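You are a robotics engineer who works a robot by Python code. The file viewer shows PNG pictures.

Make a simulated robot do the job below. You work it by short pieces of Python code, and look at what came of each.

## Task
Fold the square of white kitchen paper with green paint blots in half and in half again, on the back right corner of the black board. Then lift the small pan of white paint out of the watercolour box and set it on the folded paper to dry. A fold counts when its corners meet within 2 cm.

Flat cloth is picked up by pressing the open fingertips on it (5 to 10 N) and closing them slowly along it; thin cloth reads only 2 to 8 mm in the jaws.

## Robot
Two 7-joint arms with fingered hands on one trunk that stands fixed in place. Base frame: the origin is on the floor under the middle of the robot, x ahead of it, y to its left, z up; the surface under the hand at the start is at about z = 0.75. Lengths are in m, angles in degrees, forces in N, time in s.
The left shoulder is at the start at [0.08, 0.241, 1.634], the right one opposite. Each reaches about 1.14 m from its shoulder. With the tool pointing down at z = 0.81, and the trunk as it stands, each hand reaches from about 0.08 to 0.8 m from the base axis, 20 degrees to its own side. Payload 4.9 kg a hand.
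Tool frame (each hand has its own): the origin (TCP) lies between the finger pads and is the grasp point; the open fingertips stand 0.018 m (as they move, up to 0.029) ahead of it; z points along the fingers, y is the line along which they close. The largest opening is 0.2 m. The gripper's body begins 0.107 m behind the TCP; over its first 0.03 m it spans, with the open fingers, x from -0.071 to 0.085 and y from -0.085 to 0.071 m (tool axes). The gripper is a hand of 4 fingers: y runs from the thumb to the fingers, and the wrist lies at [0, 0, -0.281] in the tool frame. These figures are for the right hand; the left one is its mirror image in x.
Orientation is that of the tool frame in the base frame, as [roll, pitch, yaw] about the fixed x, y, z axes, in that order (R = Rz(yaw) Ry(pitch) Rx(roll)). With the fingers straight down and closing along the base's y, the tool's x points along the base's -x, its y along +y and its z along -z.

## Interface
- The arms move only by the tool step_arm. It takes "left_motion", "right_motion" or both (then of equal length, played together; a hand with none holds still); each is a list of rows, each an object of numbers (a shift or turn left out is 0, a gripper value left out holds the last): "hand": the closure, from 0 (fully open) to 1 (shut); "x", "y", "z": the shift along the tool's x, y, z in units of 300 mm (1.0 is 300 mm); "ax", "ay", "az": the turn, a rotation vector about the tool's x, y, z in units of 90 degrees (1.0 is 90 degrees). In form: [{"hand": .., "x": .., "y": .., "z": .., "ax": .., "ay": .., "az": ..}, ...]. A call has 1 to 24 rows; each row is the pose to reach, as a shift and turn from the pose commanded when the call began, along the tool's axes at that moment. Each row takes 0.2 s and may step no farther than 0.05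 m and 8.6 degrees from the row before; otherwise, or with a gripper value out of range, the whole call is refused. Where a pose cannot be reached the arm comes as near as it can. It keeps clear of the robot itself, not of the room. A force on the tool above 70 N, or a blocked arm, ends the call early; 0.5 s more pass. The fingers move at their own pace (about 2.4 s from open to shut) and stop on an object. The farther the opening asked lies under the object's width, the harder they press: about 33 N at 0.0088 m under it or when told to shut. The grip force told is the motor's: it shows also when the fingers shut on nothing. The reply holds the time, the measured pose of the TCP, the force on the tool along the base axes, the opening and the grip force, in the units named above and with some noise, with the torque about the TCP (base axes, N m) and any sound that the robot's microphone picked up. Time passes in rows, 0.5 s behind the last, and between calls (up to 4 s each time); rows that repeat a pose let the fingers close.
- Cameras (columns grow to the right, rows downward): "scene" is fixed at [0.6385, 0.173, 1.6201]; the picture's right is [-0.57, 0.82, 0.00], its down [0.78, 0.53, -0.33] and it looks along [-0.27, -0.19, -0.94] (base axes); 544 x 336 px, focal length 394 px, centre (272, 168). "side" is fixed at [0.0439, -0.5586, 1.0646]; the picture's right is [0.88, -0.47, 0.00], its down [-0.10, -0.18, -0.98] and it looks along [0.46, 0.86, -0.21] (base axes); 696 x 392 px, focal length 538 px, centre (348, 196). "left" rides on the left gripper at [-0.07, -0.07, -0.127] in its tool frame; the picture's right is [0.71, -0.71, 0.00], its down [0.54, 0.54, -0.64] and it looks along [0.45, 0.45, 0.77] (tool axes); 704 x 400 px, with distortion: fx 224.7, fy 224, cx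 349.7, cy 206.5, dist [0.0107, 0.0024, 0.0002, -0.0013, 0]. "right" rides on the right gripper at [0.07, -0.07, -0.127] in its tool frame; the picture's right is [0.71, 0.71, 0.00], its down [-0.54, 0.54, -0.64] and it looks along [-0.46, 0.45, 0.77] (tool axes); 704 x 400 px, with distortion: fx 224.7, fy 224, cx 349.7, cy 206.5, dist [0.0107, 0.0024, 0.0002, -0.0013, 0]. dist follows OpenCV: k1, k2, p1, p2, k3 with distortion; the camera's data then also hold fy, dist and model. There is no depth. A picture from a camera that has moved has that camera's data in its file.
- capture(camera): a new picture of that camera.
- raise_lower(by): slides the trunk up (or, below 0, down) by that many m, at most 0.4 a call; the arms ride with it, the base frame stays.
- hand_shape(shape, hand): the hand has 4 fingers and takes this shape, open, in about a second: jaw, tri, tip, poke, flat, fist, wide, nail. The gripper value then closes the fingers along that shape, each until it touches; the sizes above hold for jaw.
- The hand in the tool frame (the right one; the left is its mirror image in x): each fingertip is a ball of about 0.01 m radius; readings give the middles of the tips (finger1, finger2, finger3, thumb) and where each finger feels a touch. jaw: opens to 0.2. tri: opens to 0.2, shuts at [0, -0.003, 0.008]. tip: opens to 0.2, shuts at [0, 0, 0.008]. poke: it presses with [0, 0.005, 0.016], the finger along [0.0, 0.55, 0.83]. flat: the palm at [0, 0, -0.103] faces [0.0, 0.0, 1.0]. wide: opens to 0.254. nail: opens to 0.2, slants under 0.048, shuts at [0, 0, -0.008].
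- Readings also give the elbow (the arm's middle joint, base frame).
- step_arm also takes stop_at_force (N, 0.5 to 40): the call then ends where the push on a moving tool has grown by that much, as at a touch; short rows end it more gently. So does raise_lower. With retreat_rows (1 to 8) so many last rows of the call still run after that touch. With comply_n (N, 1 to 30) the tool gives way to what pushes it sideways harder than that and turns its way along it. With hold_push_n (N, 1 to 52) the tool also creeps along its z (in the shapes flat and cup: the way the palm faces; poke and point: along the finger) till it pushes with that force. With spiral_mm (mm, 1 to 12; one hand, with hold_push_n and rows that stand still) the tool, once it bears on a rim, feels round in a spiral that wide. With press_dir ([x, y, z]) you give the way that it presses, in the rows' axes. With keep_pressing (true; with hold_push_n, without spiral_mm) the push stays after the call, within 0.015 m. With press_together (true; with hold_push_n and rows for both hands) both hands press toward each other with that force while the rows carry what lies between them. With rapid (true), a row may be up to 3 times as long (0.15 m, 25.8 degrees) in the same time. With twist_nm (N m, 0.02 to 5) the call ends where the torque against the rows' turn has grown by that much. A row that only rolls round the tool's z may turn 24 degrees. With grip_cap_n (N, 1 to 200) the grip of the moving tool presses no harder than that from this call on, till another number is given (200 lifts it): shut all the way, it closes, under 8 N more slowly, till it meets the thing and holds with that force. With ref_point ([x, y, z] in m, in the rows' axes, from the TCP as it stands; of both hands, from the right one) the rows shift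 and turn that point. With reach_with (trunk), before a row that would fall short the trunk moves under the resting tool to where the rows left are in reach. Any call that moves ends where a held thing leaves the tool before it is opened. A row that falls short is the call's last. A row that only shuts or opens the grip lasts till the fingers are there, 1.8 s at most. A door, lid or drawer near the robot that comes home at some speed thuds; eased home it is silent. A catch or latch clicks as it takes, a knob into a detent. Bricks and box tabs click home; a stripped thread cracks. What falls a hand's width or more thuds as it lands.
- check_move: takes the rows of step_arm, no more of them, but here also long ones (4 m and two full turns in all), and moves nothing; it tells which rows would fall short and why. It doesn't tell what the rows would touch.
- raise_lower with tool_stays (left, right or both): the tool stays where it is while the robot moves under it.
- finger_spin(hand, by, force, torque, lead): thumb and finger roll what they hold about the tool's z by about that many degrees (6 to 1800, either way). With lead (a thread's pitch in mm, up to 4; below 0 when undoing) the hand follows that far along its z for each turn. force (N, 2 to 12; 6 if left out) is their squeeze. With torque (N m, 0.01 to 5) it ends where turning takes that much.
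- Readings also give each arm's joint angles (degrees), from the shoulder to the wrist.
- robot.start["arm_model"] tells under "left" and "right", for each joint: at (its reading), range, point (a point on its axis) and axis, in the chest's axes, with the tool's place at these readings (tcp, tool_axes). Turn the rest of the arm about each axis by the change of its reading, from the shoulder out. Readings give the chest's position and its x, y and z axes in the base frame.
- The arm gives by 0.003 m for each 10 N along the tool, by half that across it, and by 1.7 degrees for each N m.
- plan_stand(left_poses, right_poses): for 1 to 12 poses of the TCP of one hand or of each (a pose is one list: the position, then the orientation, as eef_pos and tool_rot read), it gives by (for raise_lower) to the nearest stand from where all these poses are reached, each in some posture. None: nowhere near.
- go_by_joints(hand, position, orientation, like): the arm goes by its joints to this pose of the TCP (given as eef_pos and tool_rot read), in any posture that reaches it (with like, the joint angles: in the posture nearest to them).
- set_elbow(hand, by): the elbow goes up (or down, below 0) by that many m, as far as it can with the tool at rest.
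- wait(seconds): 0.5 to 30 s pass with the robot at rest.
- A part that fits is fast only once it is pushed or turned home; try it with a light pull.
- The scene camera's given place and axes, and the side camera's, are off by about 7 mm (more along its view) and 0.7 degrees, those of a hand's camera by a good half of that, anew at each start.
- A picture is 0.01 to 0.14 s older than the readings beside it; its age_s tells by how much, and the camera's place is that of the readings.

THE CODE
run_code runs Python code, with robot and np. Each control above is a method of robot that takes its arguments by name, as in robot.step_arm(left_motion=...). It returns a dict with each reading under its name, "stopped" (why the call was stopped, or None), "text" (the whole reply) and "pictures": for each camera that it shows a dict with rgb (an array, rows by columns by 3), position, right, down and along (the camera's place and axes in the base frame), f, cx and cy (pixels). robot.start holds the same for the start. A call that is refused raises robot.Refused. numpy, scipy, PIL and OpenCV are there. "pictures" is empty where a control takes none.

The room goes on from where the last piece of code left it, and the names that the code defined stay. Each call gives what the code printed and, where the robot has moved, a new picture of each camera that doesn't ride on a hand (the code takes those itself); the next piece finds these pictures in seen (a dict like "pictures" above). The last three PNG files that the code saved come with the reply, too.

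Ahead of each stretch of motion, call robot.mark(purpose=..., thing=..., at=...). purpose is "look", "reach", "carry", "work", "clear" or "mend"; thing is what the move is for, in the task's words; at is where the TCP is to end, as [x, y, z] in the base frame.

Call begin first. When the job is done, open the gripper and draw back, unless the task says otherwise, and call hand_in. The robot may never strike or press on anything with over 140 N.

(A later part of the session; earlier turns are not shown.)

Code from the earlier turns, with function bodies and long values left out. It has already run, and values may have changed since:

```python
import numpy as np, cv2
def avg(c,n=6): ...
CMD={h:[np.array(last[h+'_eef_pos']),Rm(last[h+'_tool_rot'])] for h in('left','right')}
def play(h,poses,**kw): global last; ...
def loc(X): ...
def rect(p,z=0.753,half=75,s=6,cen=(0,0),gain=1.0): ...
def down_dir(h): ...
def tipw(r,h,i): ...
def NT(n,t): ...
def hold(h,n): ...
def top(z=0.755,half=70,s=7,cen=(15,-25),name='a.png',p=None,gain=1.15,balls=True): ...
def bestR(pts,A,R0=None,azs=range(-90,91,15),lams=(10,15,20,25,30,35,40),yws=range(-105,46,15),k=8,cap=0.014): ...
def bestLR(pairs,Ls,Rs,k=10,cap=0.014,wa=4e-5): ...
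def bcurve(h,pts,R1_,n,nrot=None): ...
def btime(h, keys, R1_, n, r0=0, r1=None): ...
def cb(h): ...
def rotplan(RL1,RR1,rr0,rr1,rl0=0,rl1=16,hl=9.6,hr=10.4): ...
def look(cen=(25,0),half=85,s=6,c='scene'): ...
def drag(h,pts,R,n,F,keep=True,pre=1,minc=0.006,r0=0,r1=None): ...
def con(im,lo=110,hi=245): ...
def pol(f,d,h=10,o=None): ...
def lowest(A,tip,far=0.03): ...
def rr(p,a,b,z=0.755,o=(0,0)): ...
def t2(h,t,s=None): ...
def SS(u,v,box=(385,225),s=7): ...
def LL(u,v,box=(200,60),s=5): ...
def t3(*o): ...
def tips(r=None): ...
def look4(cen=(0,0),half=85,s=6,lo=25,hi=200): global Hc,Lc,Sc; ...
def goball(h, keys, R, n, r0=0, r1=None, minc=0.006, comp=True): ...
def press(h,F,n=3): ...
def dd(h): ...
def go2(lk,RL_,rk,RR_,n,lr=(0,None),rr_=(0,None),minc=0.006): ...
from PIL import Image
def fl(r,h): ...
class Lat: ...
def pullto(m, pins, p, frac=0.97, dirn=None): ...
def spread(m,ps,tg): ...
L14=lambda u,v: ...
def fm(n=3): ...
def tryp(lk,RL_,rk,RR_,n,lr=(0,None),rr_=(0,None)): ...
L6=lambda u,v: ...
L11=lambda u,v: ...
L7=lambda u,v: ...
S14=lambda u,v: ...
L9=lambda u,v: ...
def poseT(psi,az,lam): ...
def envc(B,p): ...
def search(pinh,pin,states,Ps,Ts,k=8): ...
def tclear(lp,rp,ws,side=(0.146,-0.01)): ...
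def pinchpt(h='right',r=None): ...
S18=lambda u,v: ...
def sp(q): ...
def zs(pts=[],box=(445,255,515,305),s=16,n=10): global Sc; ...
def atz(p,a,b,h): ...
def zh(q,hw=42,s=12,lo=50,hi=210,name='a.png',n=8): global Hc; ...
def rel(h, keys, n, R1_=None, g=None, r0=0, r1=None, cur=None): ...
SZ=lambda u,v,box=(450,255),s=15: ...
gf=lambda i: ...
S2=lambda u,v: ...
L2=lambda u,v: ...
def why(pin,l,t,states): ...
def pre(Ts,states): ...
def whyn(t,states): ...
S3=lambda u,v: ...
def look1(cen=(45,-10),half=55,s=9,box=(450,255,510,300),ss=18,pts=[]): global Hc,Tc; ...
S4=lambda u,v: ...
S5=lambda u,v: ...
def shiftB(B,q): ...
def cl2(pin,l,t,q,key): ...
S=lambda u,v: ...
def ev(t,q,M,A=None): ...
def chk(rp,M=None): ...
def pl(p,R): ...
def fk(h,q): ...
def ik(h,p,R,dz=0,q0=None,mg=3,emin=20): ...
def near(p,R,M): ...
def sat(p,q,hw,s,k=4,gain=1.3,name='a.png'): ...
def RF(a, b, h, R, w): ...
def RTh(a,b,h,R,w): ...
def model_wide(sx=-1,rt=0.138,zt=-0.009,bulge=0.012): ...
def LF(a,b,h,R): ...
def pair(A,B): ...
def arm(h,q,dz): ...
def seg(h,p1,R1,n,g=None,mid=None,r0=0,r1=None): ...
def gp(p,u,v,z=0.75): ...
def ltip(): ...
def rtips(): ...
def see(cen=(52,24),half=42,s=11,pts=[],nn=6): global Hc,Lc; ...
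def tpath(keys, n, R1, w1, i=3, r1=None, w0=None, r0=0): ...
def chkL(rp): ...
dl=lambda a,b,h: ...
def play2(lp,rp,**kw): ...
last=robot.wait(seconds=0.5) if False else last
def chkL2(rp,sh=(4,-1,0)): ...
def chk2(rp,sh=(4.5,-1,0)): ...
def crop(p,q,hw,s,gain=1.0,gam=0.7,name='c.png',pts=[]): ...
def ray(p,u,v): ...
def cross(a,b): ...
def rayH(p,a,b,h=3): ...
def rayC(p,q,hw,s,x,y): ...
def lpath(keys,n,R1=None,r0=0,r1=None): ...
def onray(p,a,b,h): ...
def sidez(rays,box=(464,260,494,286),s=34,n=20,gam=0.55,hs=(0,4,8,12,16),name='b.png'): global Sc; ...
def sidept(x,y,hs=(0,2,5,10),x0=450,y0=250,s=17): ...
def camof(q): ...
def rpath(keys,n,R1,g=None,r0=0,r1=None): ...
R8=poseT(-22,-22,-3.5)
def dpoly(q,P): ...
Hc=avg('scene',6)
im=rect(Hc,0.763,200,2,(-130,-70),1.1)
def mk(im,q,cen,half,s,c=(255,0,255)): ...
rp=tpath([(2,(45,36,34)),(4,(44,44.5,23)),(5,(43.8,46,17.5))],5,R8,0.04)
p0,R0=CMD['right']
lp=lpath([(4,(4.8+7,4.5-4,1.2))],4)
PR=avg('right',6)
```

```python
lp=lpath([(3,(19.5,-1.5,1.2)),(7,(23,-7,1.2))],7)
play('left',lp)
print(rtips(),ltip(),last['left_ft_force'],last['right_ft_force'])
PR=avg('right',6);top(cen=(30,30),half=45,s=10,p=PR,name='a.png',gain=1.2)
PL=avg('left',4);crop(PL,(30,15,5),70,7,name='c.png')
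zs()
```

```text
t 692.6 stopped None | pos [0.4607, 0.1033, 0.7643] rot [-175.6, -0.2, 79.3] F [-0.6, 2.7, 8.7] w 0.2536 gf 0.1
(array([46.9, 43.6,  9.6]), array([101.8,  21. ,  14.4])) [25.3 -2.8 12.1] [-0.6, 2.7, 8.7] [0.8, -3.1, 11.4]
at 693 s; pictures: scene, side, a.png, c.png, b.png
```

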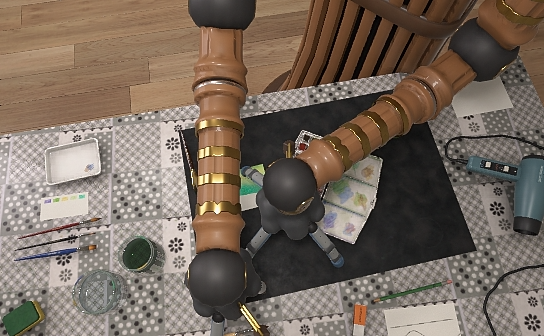

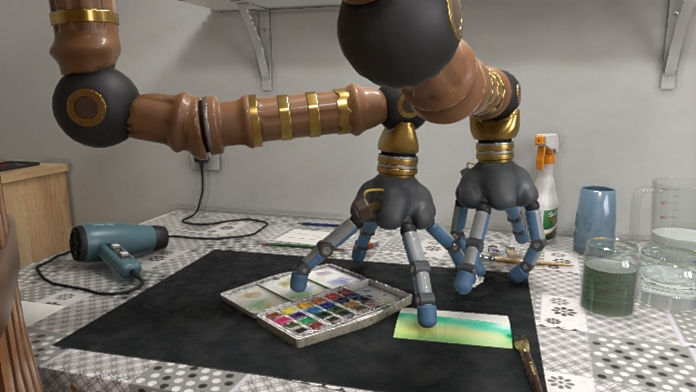

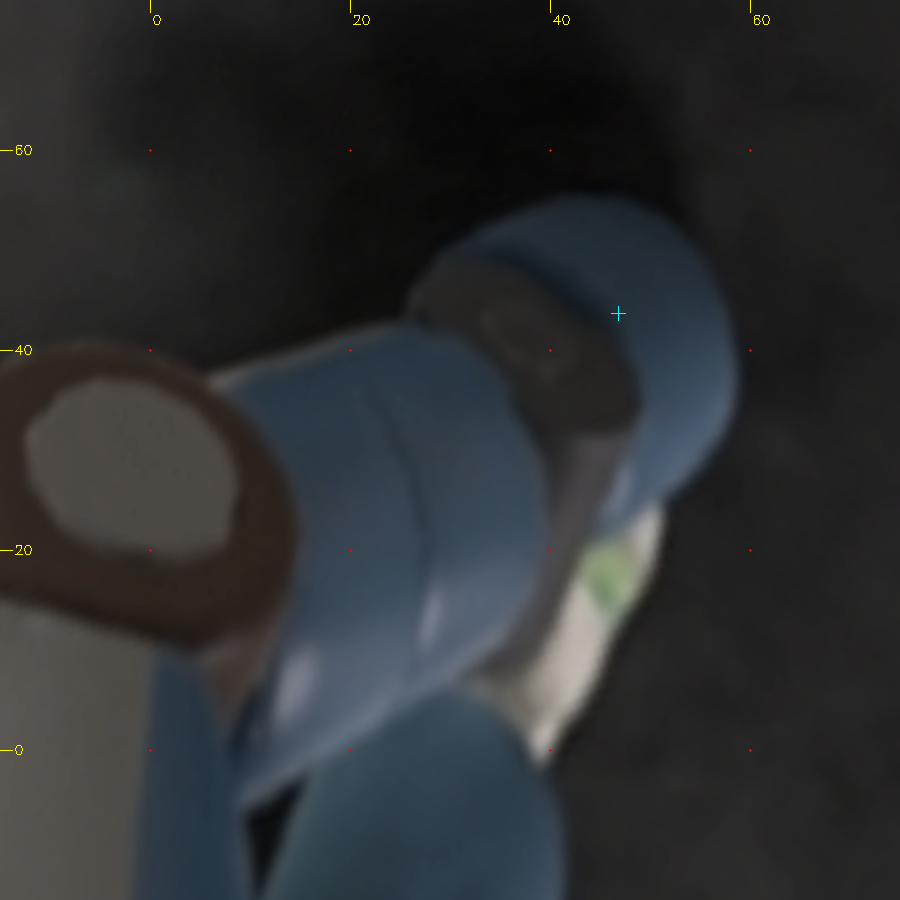

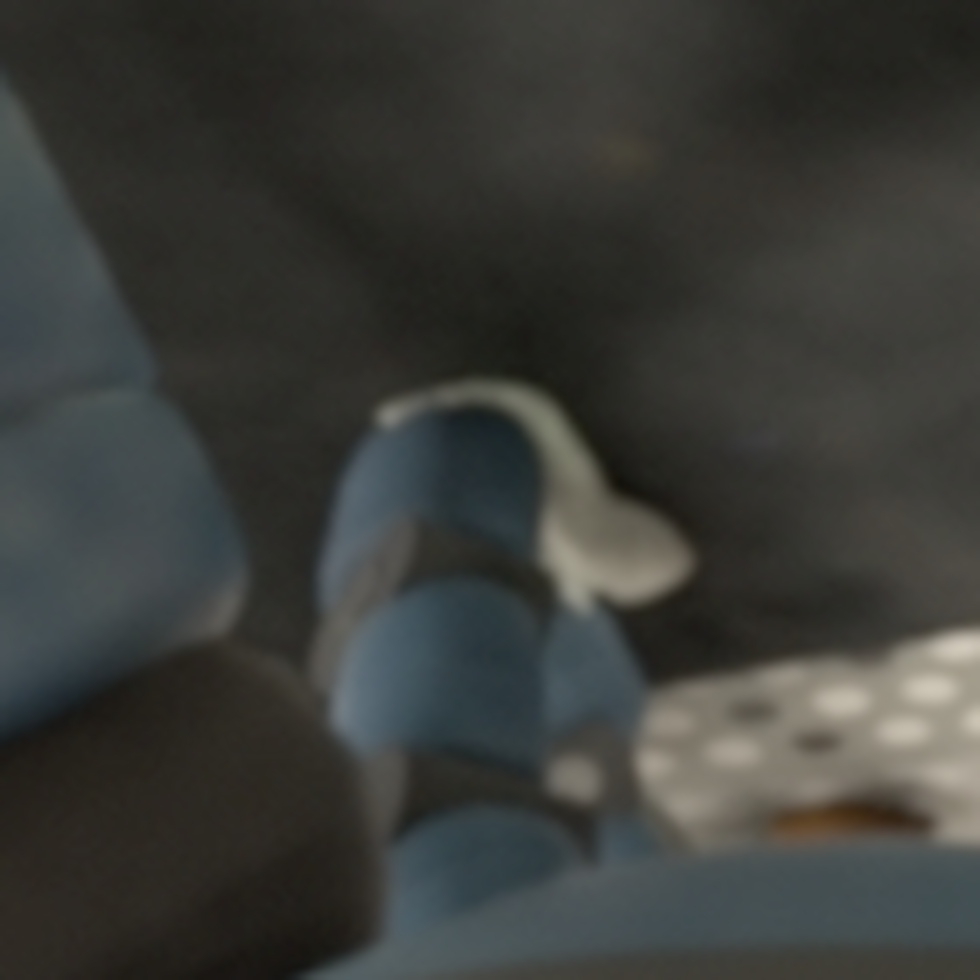

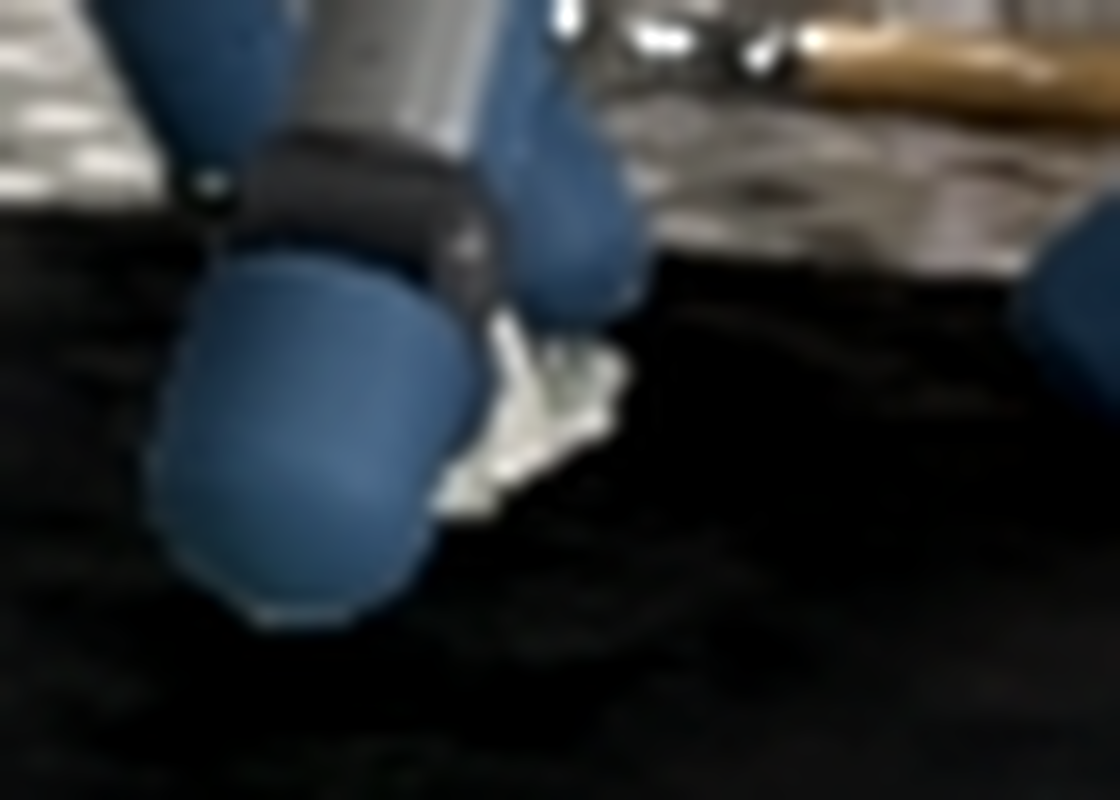

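```python
c=loc(tipw(last,'right',3))
rp=tpath([(2,(c[0]+0.5,c[1]+0.5,24)),(4,(56,36,37)),(6,(66,16,41))],6,R8,0.04)
print(chk2(rp))
robot.mark(purpose='work',thing='kitchen paper',at=[float(x) for x in rp[-1][0]])
play('right',rp)
print(rtips(),ltip(),last['left_ft_force'])
PR=avg('right',6);top(cen=(38,25),half=45,s=10,p=PR,name='a.png',gain=1.2)
crop(PR,(38,28,5),50,9,gain=1.1,gam=1.0)
zs()
print(loc(np.array(PR['position'])))
```

```text
[(24, 70), (27, 70), (32, 66), (30, 60), (27, 52), (23, 42)]
t 694.3 stopped None | pos [0.6537, 0.0437, 0.8001] rot [175.7, 0.2, 28.3] F [-0.2, 0.2, 0.0] w 0.0411 gf 0.1
(array([63.4, 17.8, 38. ]), array([119.4,  -5.2,  42.8])) [25.2 -4.   9.3] [0.5, 1.2, 9.3]
[ 45.6001  99.9257 168.4   ]
at 695 s; pictures: scene, side, a.png, c.png, b.png
```

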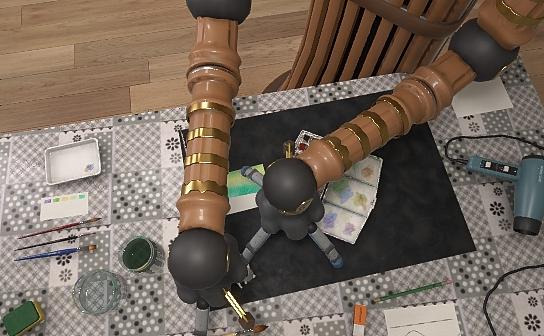

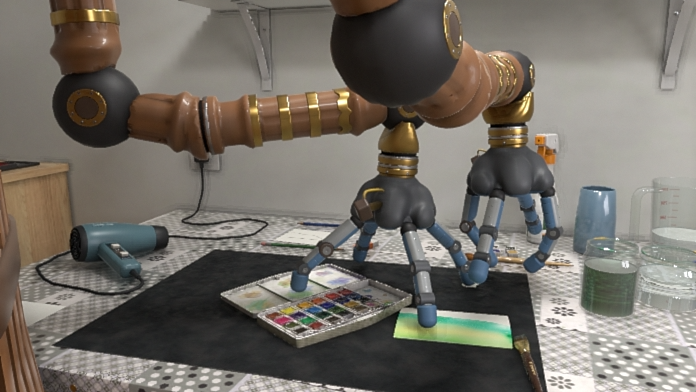

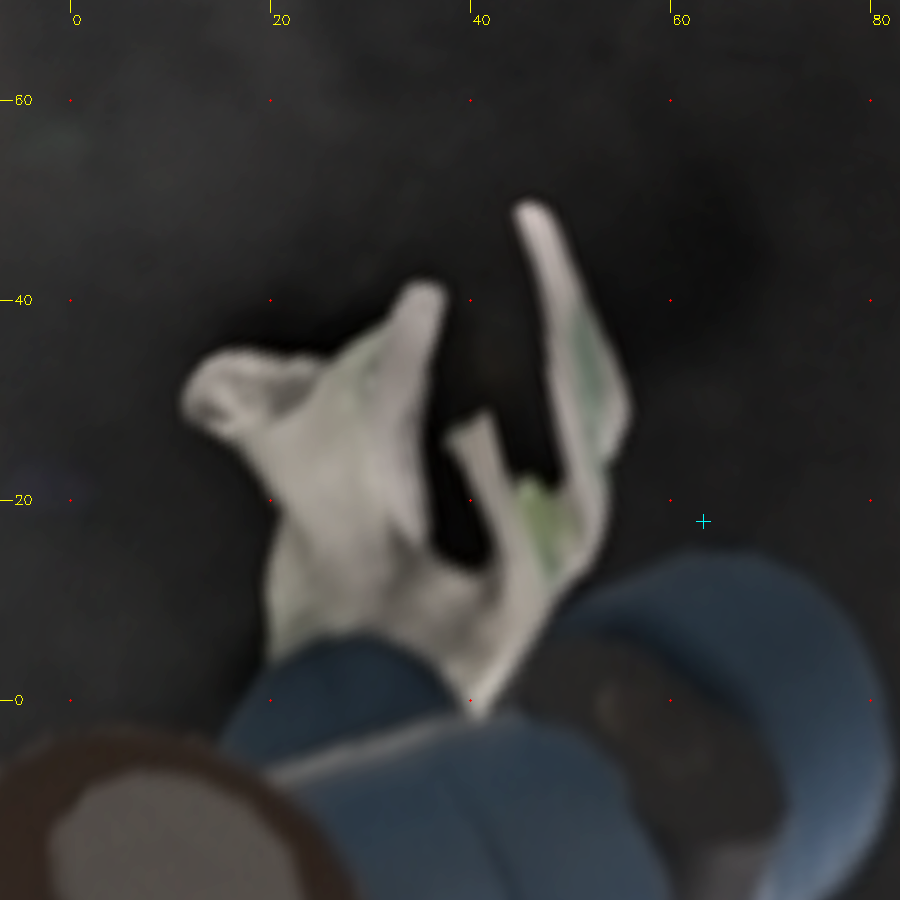

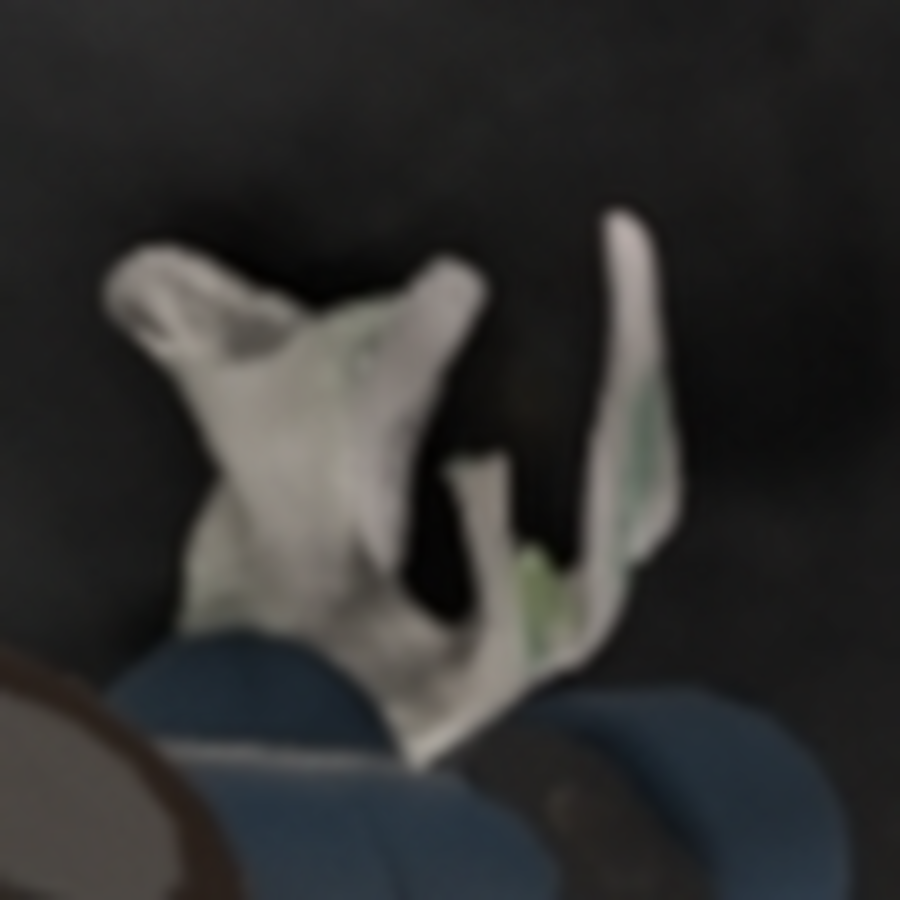

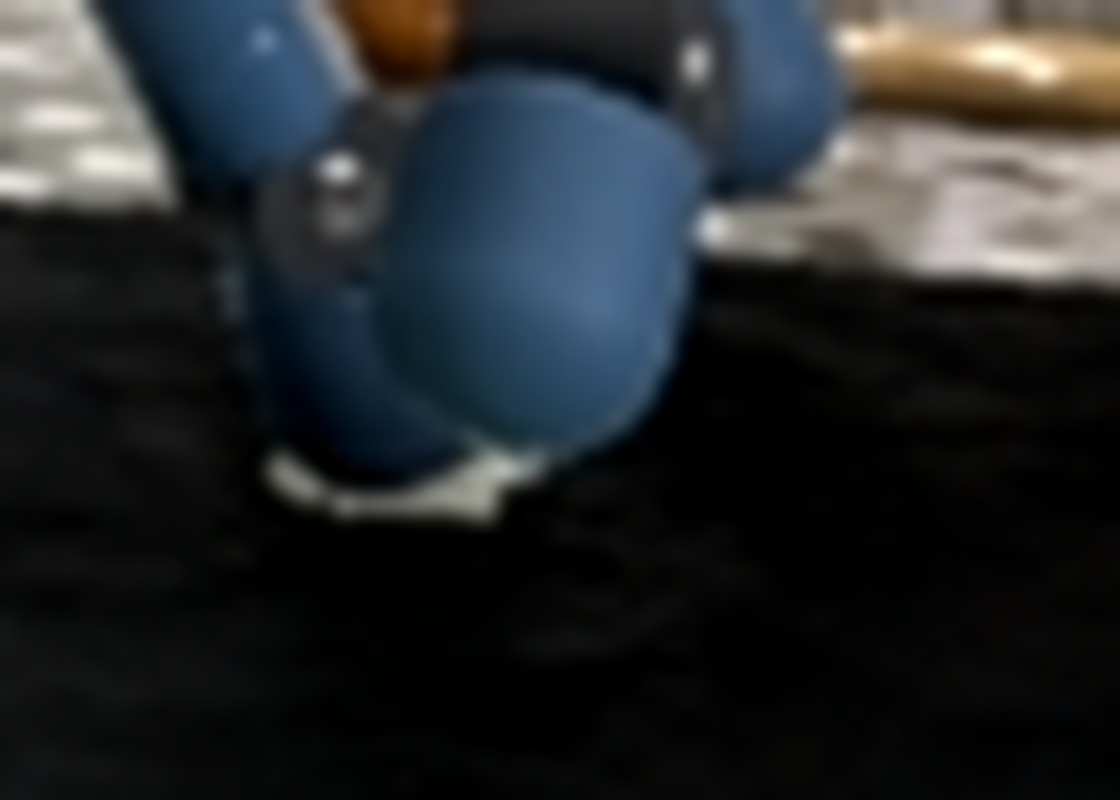

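```python
rp=tpath([(2,(52,20,33)),(4,(42.5,22.5,25)),(5,(41.5,23.5,21))],5,R8,0.04)
print(chk2(rp))
robot.mark(purpose='work',thing='kitchen paper',at=[float(x) for x in rp[-1][0]])
play('right',rp)
print(rtips(),ltip(),last['left_ft_force'])
PR=avg('right',6);top(cen=(38,25),half=45,s=10,p=PR,name='a.png',gain=1.2)
zs()
print(loc(np.array(PR['position'])))
```

```text
[(19, 47), (15, 51), (12, 56), (10, 59), (10, 60)]
t 695.9 stopped None | pos [0.6401, 0.0615, 0.7822] rot [175.6, 0.3, 28.4] F [0.5, -0.1, -0.1] w 0.0411 gf 0.1
(array([41.5, 22.9, 20. ]), array([97.6, -0. , 25. ])) [25.5 -4.7  9.5] [0.9, 1.8, 9.6]
[ 22.6726 106.6094 150.5   ]
at 696 s; pictures: scene, side, a.png, b.png
```

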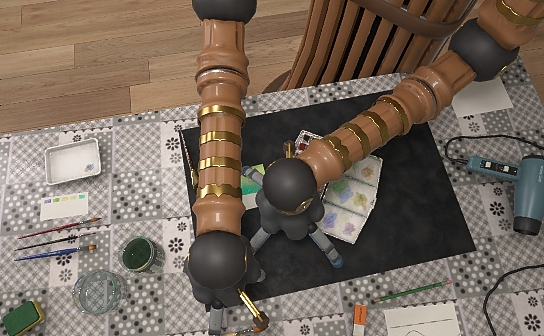

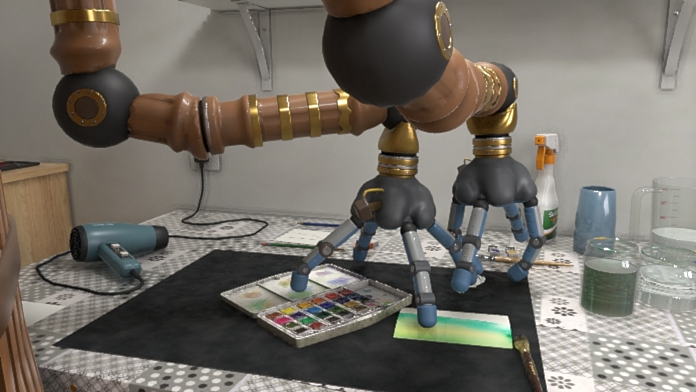

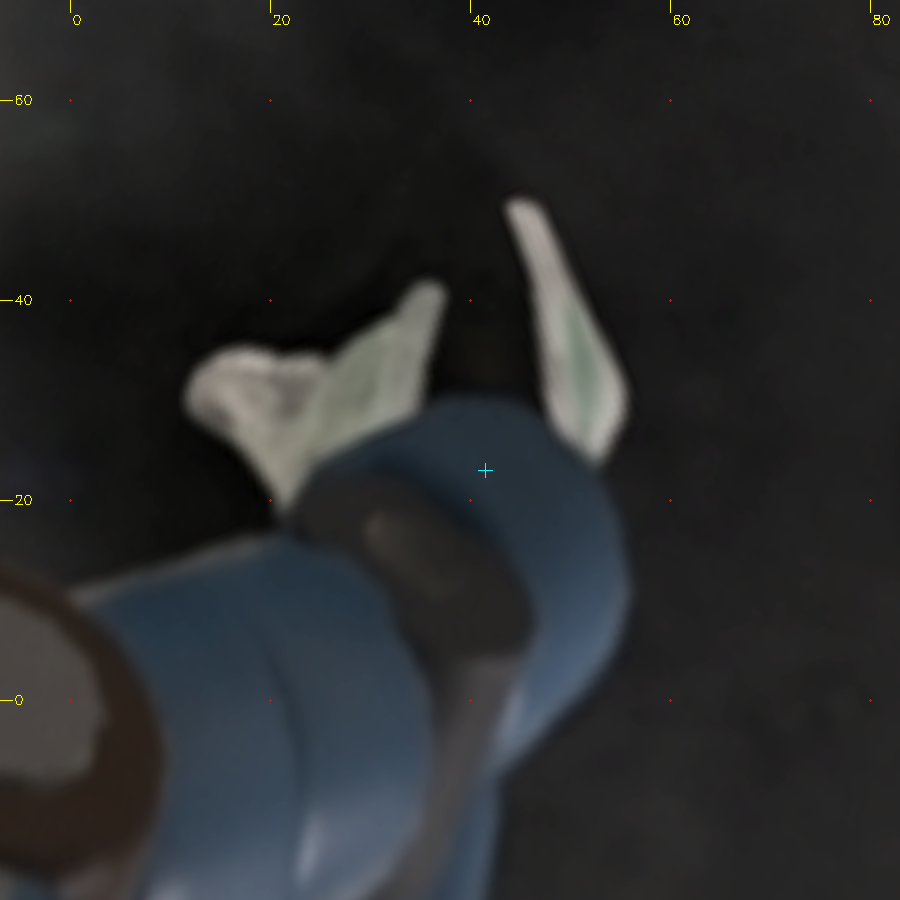

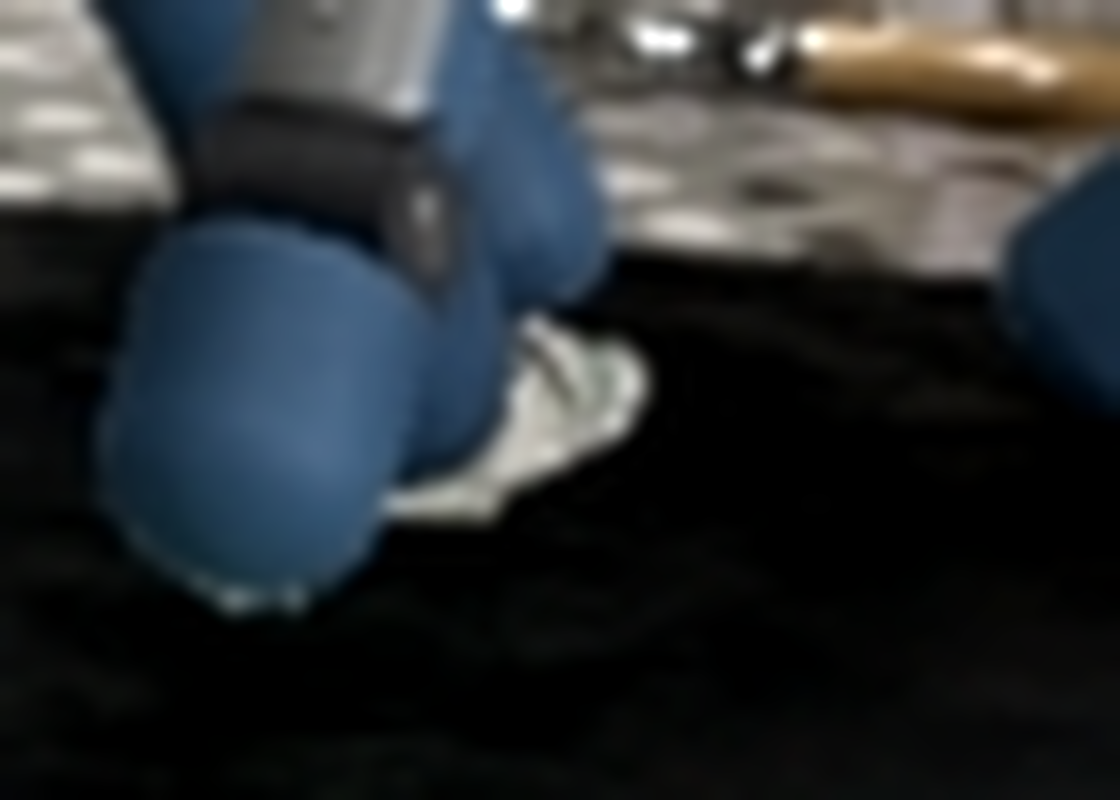

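```python
p0,R0=CMD['right']
play('right',[(p0+dl(-0.4,0.2,-2.5),R0,None),(p0+dl(-0.8,0.6,-5),R0,None),(p0+dl(-1.1,1.0,-7.5),R0,None)])
r=play('right',hold('right',5),hold_push_n=11,press_dir=down_dir('right'),keep_pressing=True)
print(rtips(),ltip(),last['left_ft_force'])
PR0=avg('right',4);top(cen=(38,20),half=45,s=10,p=PR0,name='c.png',gain=1.2)
lp=lpath([(4,(22,-14,1.0))],4)
play('left',lp)
print(rtips(),ltip(),last['left_ft_force'],last['right_ft_force'])
PR=avg('right',6);top(cen=(38,20),half=45,s=10,p=PR,name='a.png',gain=1.2)
zs()
```

```text
t 696.8 stopped None | pos [0.6388, 0.0636, 0.7758] rot [175.7, 0.1, 28.3] F [-0.4, 0.6, -0.2] w 0.0411 gf 0.1
t 698.2 stopped None | pos [0.6393, 0.0638, 0.7736] rot [176.4, 0.2, 28.5] F [-3.7, -0.6, 11.9] w 0.0409 gf 0.0
(array([42. , 23.3, 12.7]), array([95.5,  1.3, 15.9])) [26.8 -3.6  8.4] [0.4, 1.1, 8.7]
t 699.5 stopped None | pos [0.4555, 0.0984, 0.7623] rot [-175.7, -0.2, 79.4] F [4.1, 2.4, 7.4] w 0.2536 gf 0.0
(array([40.8, 24.5, 11.8]), array([95.4,  1.8, 16. ])) [25.1 -8.7  9.8] [4.1, 2.4, 7.4] [-3.4, -1.5, 12.7]
at 699 s; pictures: scene, side, c.png, a.png, b.png
```

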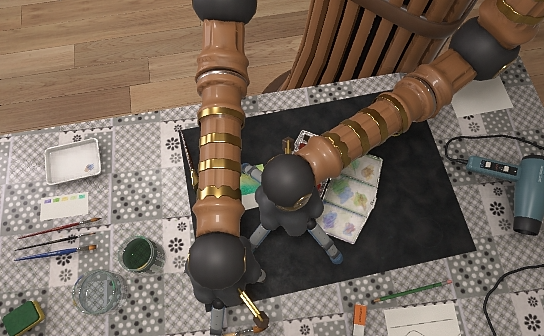

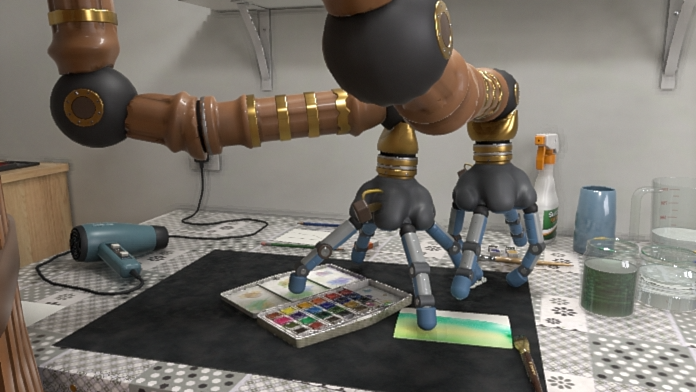

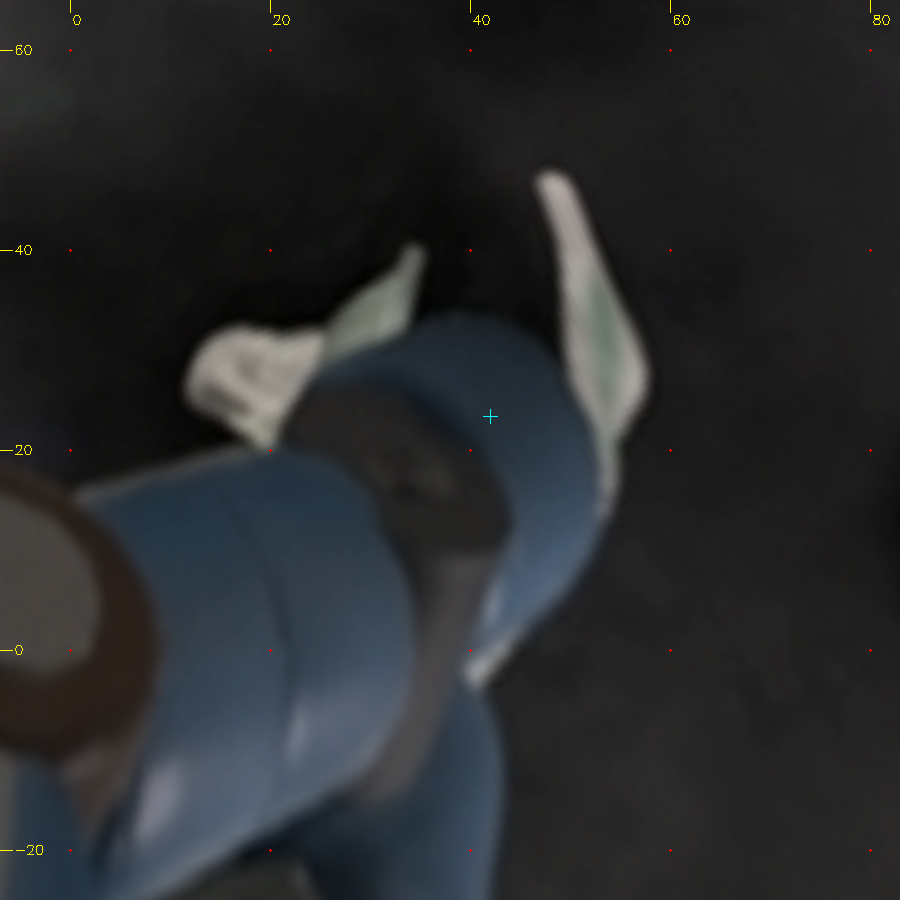

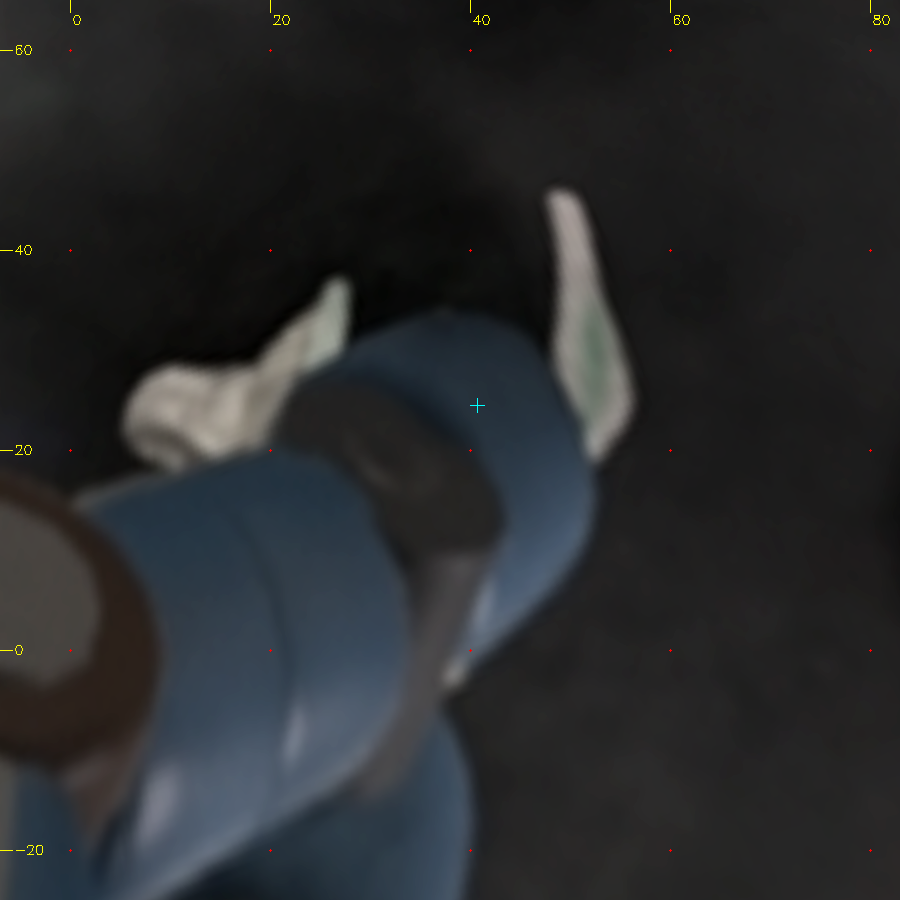

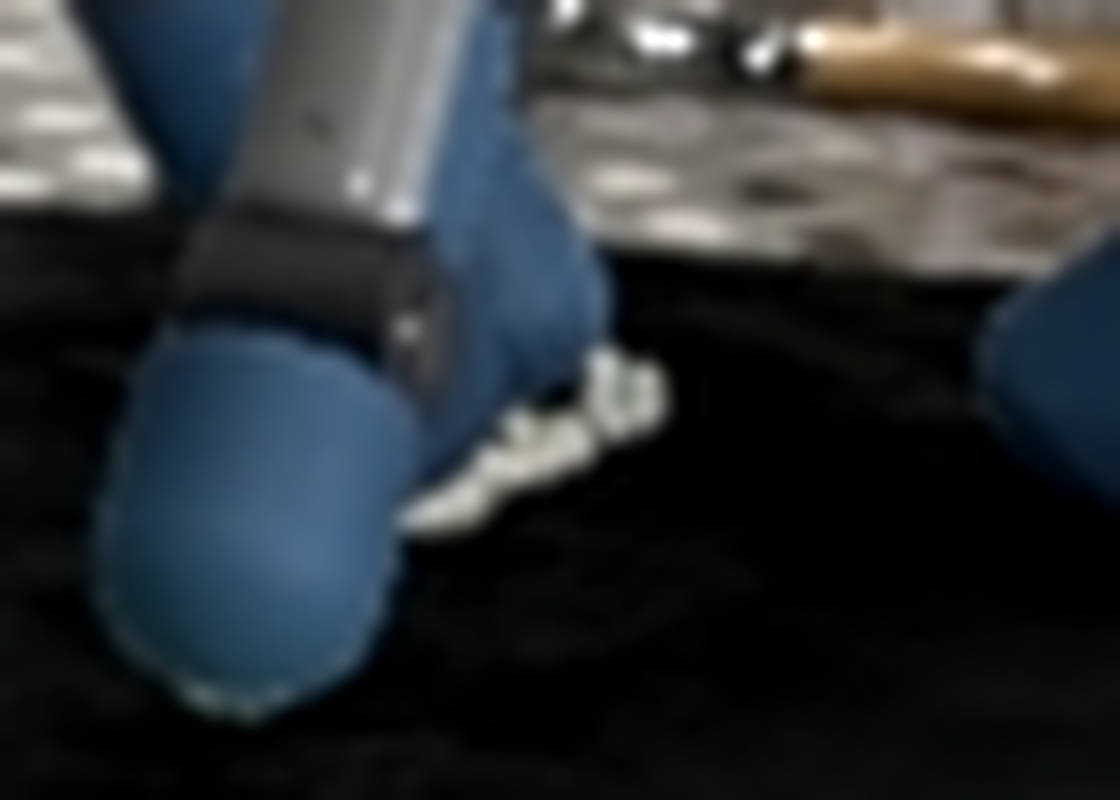

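```python
lp=lpath([(5,(26,-22.5,1.0))],5)
print(chk2(hold('right',1),(4.5+4,-1-8.5,0)))
play('left',lp)
print(rtips(),ltip(),last['left_ft_force'],last['right_ft_force'])
PR=avg('right',6);top(cen=(38,15),half=45,s=10,p=PR,name='a.png',gain=1.5)
PL=avg('left',4);crop(PL,(30,0,5),70,7,name='c.png')
zs(box=(445,262,515,312))
```

```text
[(22, 62)]
t 701.0 stopped None | pos [0.4541, 0.0902, 0.7627] rot [-175.7, -0.4, 79.9] F [3.9, 6.0, 9.1] w 0.2535 gf 0.1
(array([39.1, 24.1, 11.7]), array([95.5,  1.5, 16.1])) [ 26.7 -16.1   9.6] [3.9, 6.0, 9.1] [-4.4, -3.2, 11.9]
at 701 s; pictures: scene, side, a.png, c.png, b.png
```

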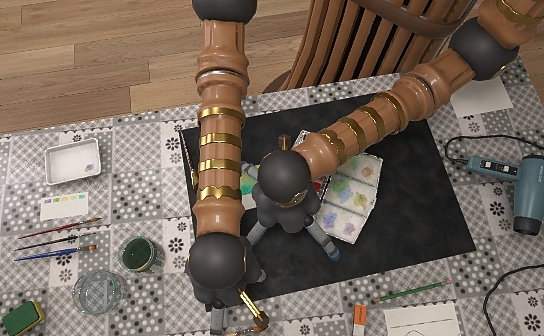

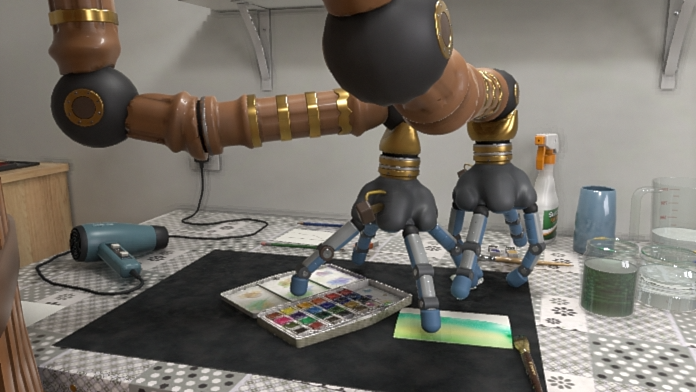

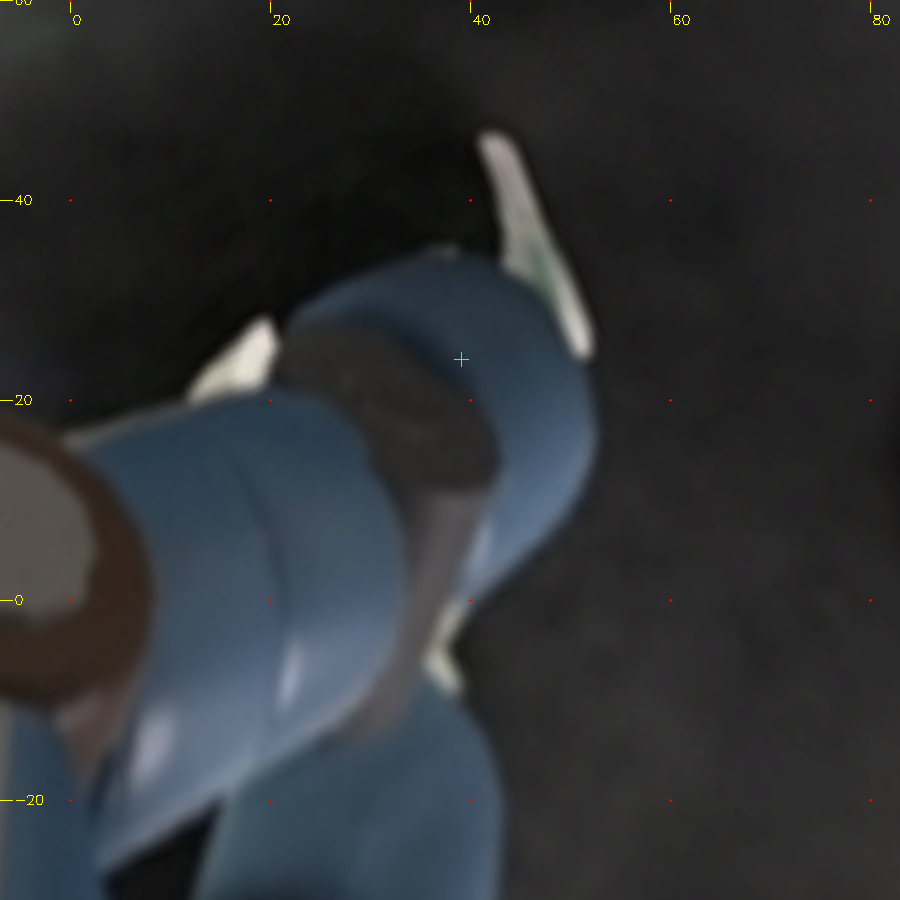

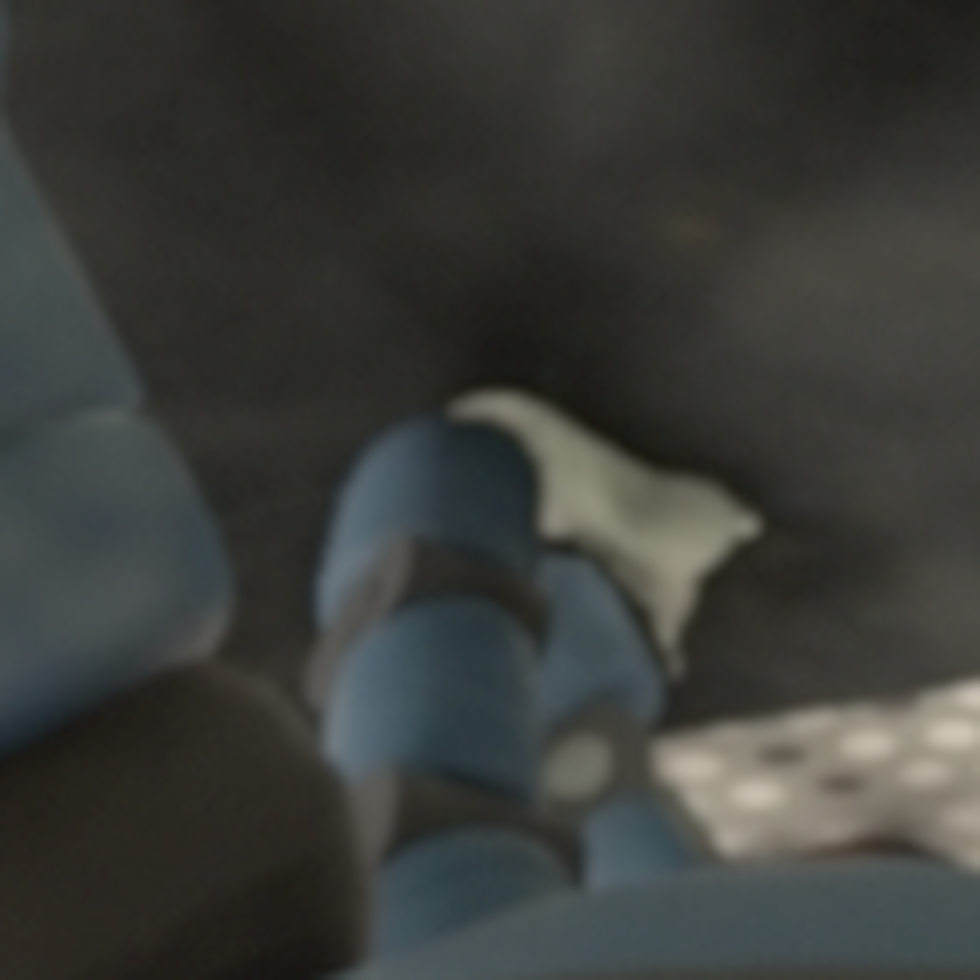

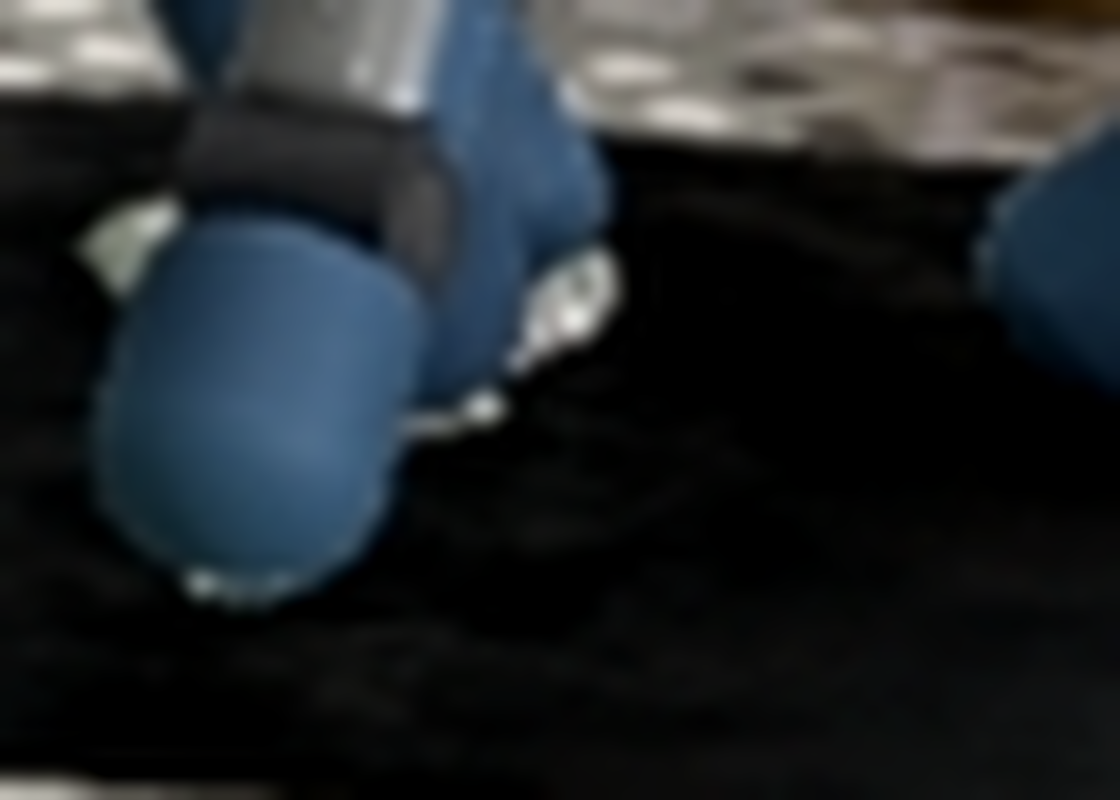

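```python
c=loc(tipw(last,'right',3))
rp=tpath([(2,(c[0]+1,c[1]+0.5,24)),(4,(52,17,37)),(6,(64,2,42))],6,R8,0.04)
print(chk2(rp))
robot.mark(purpose='work',thing='kitchen paper',at=[float(x) for x in rp[-1][0]])
play('right',rp)
print(rtips(),ltip(),last['left_ft_force'])
PR=avg('right',6);top(cen=(30,15),half=45,s=10,p=PR,name='a.png',gain=1.2)
PL=avg('left',4);crop(PL,(30,0,5),70,7,name='c.png')
zs(box=(440,262,510,312))
print(loc(np.array(PR['position'])))
```

```text
[(22, 61), (23, 61), (23, 56), (22, 48), (21, 41), (21, 33)]
t 703.2 stopped None | pos [0.6454, 0.0311, 0.8003] rot [175.8, -0.2, 28.5] F [0.2, 0.9, 0.2] w 0.0406 gf 0.1
(array([64.8,  2.7, 38.2]), array([121. , -20.1,  43. ])) [ 28.3 -21.6   9.2] [0.0, 0.6, 9.3]
[ 46.5531  83.7717 168.5   ]
at 703 s; pictures: scene, side, a.png, c.png, b.png
```

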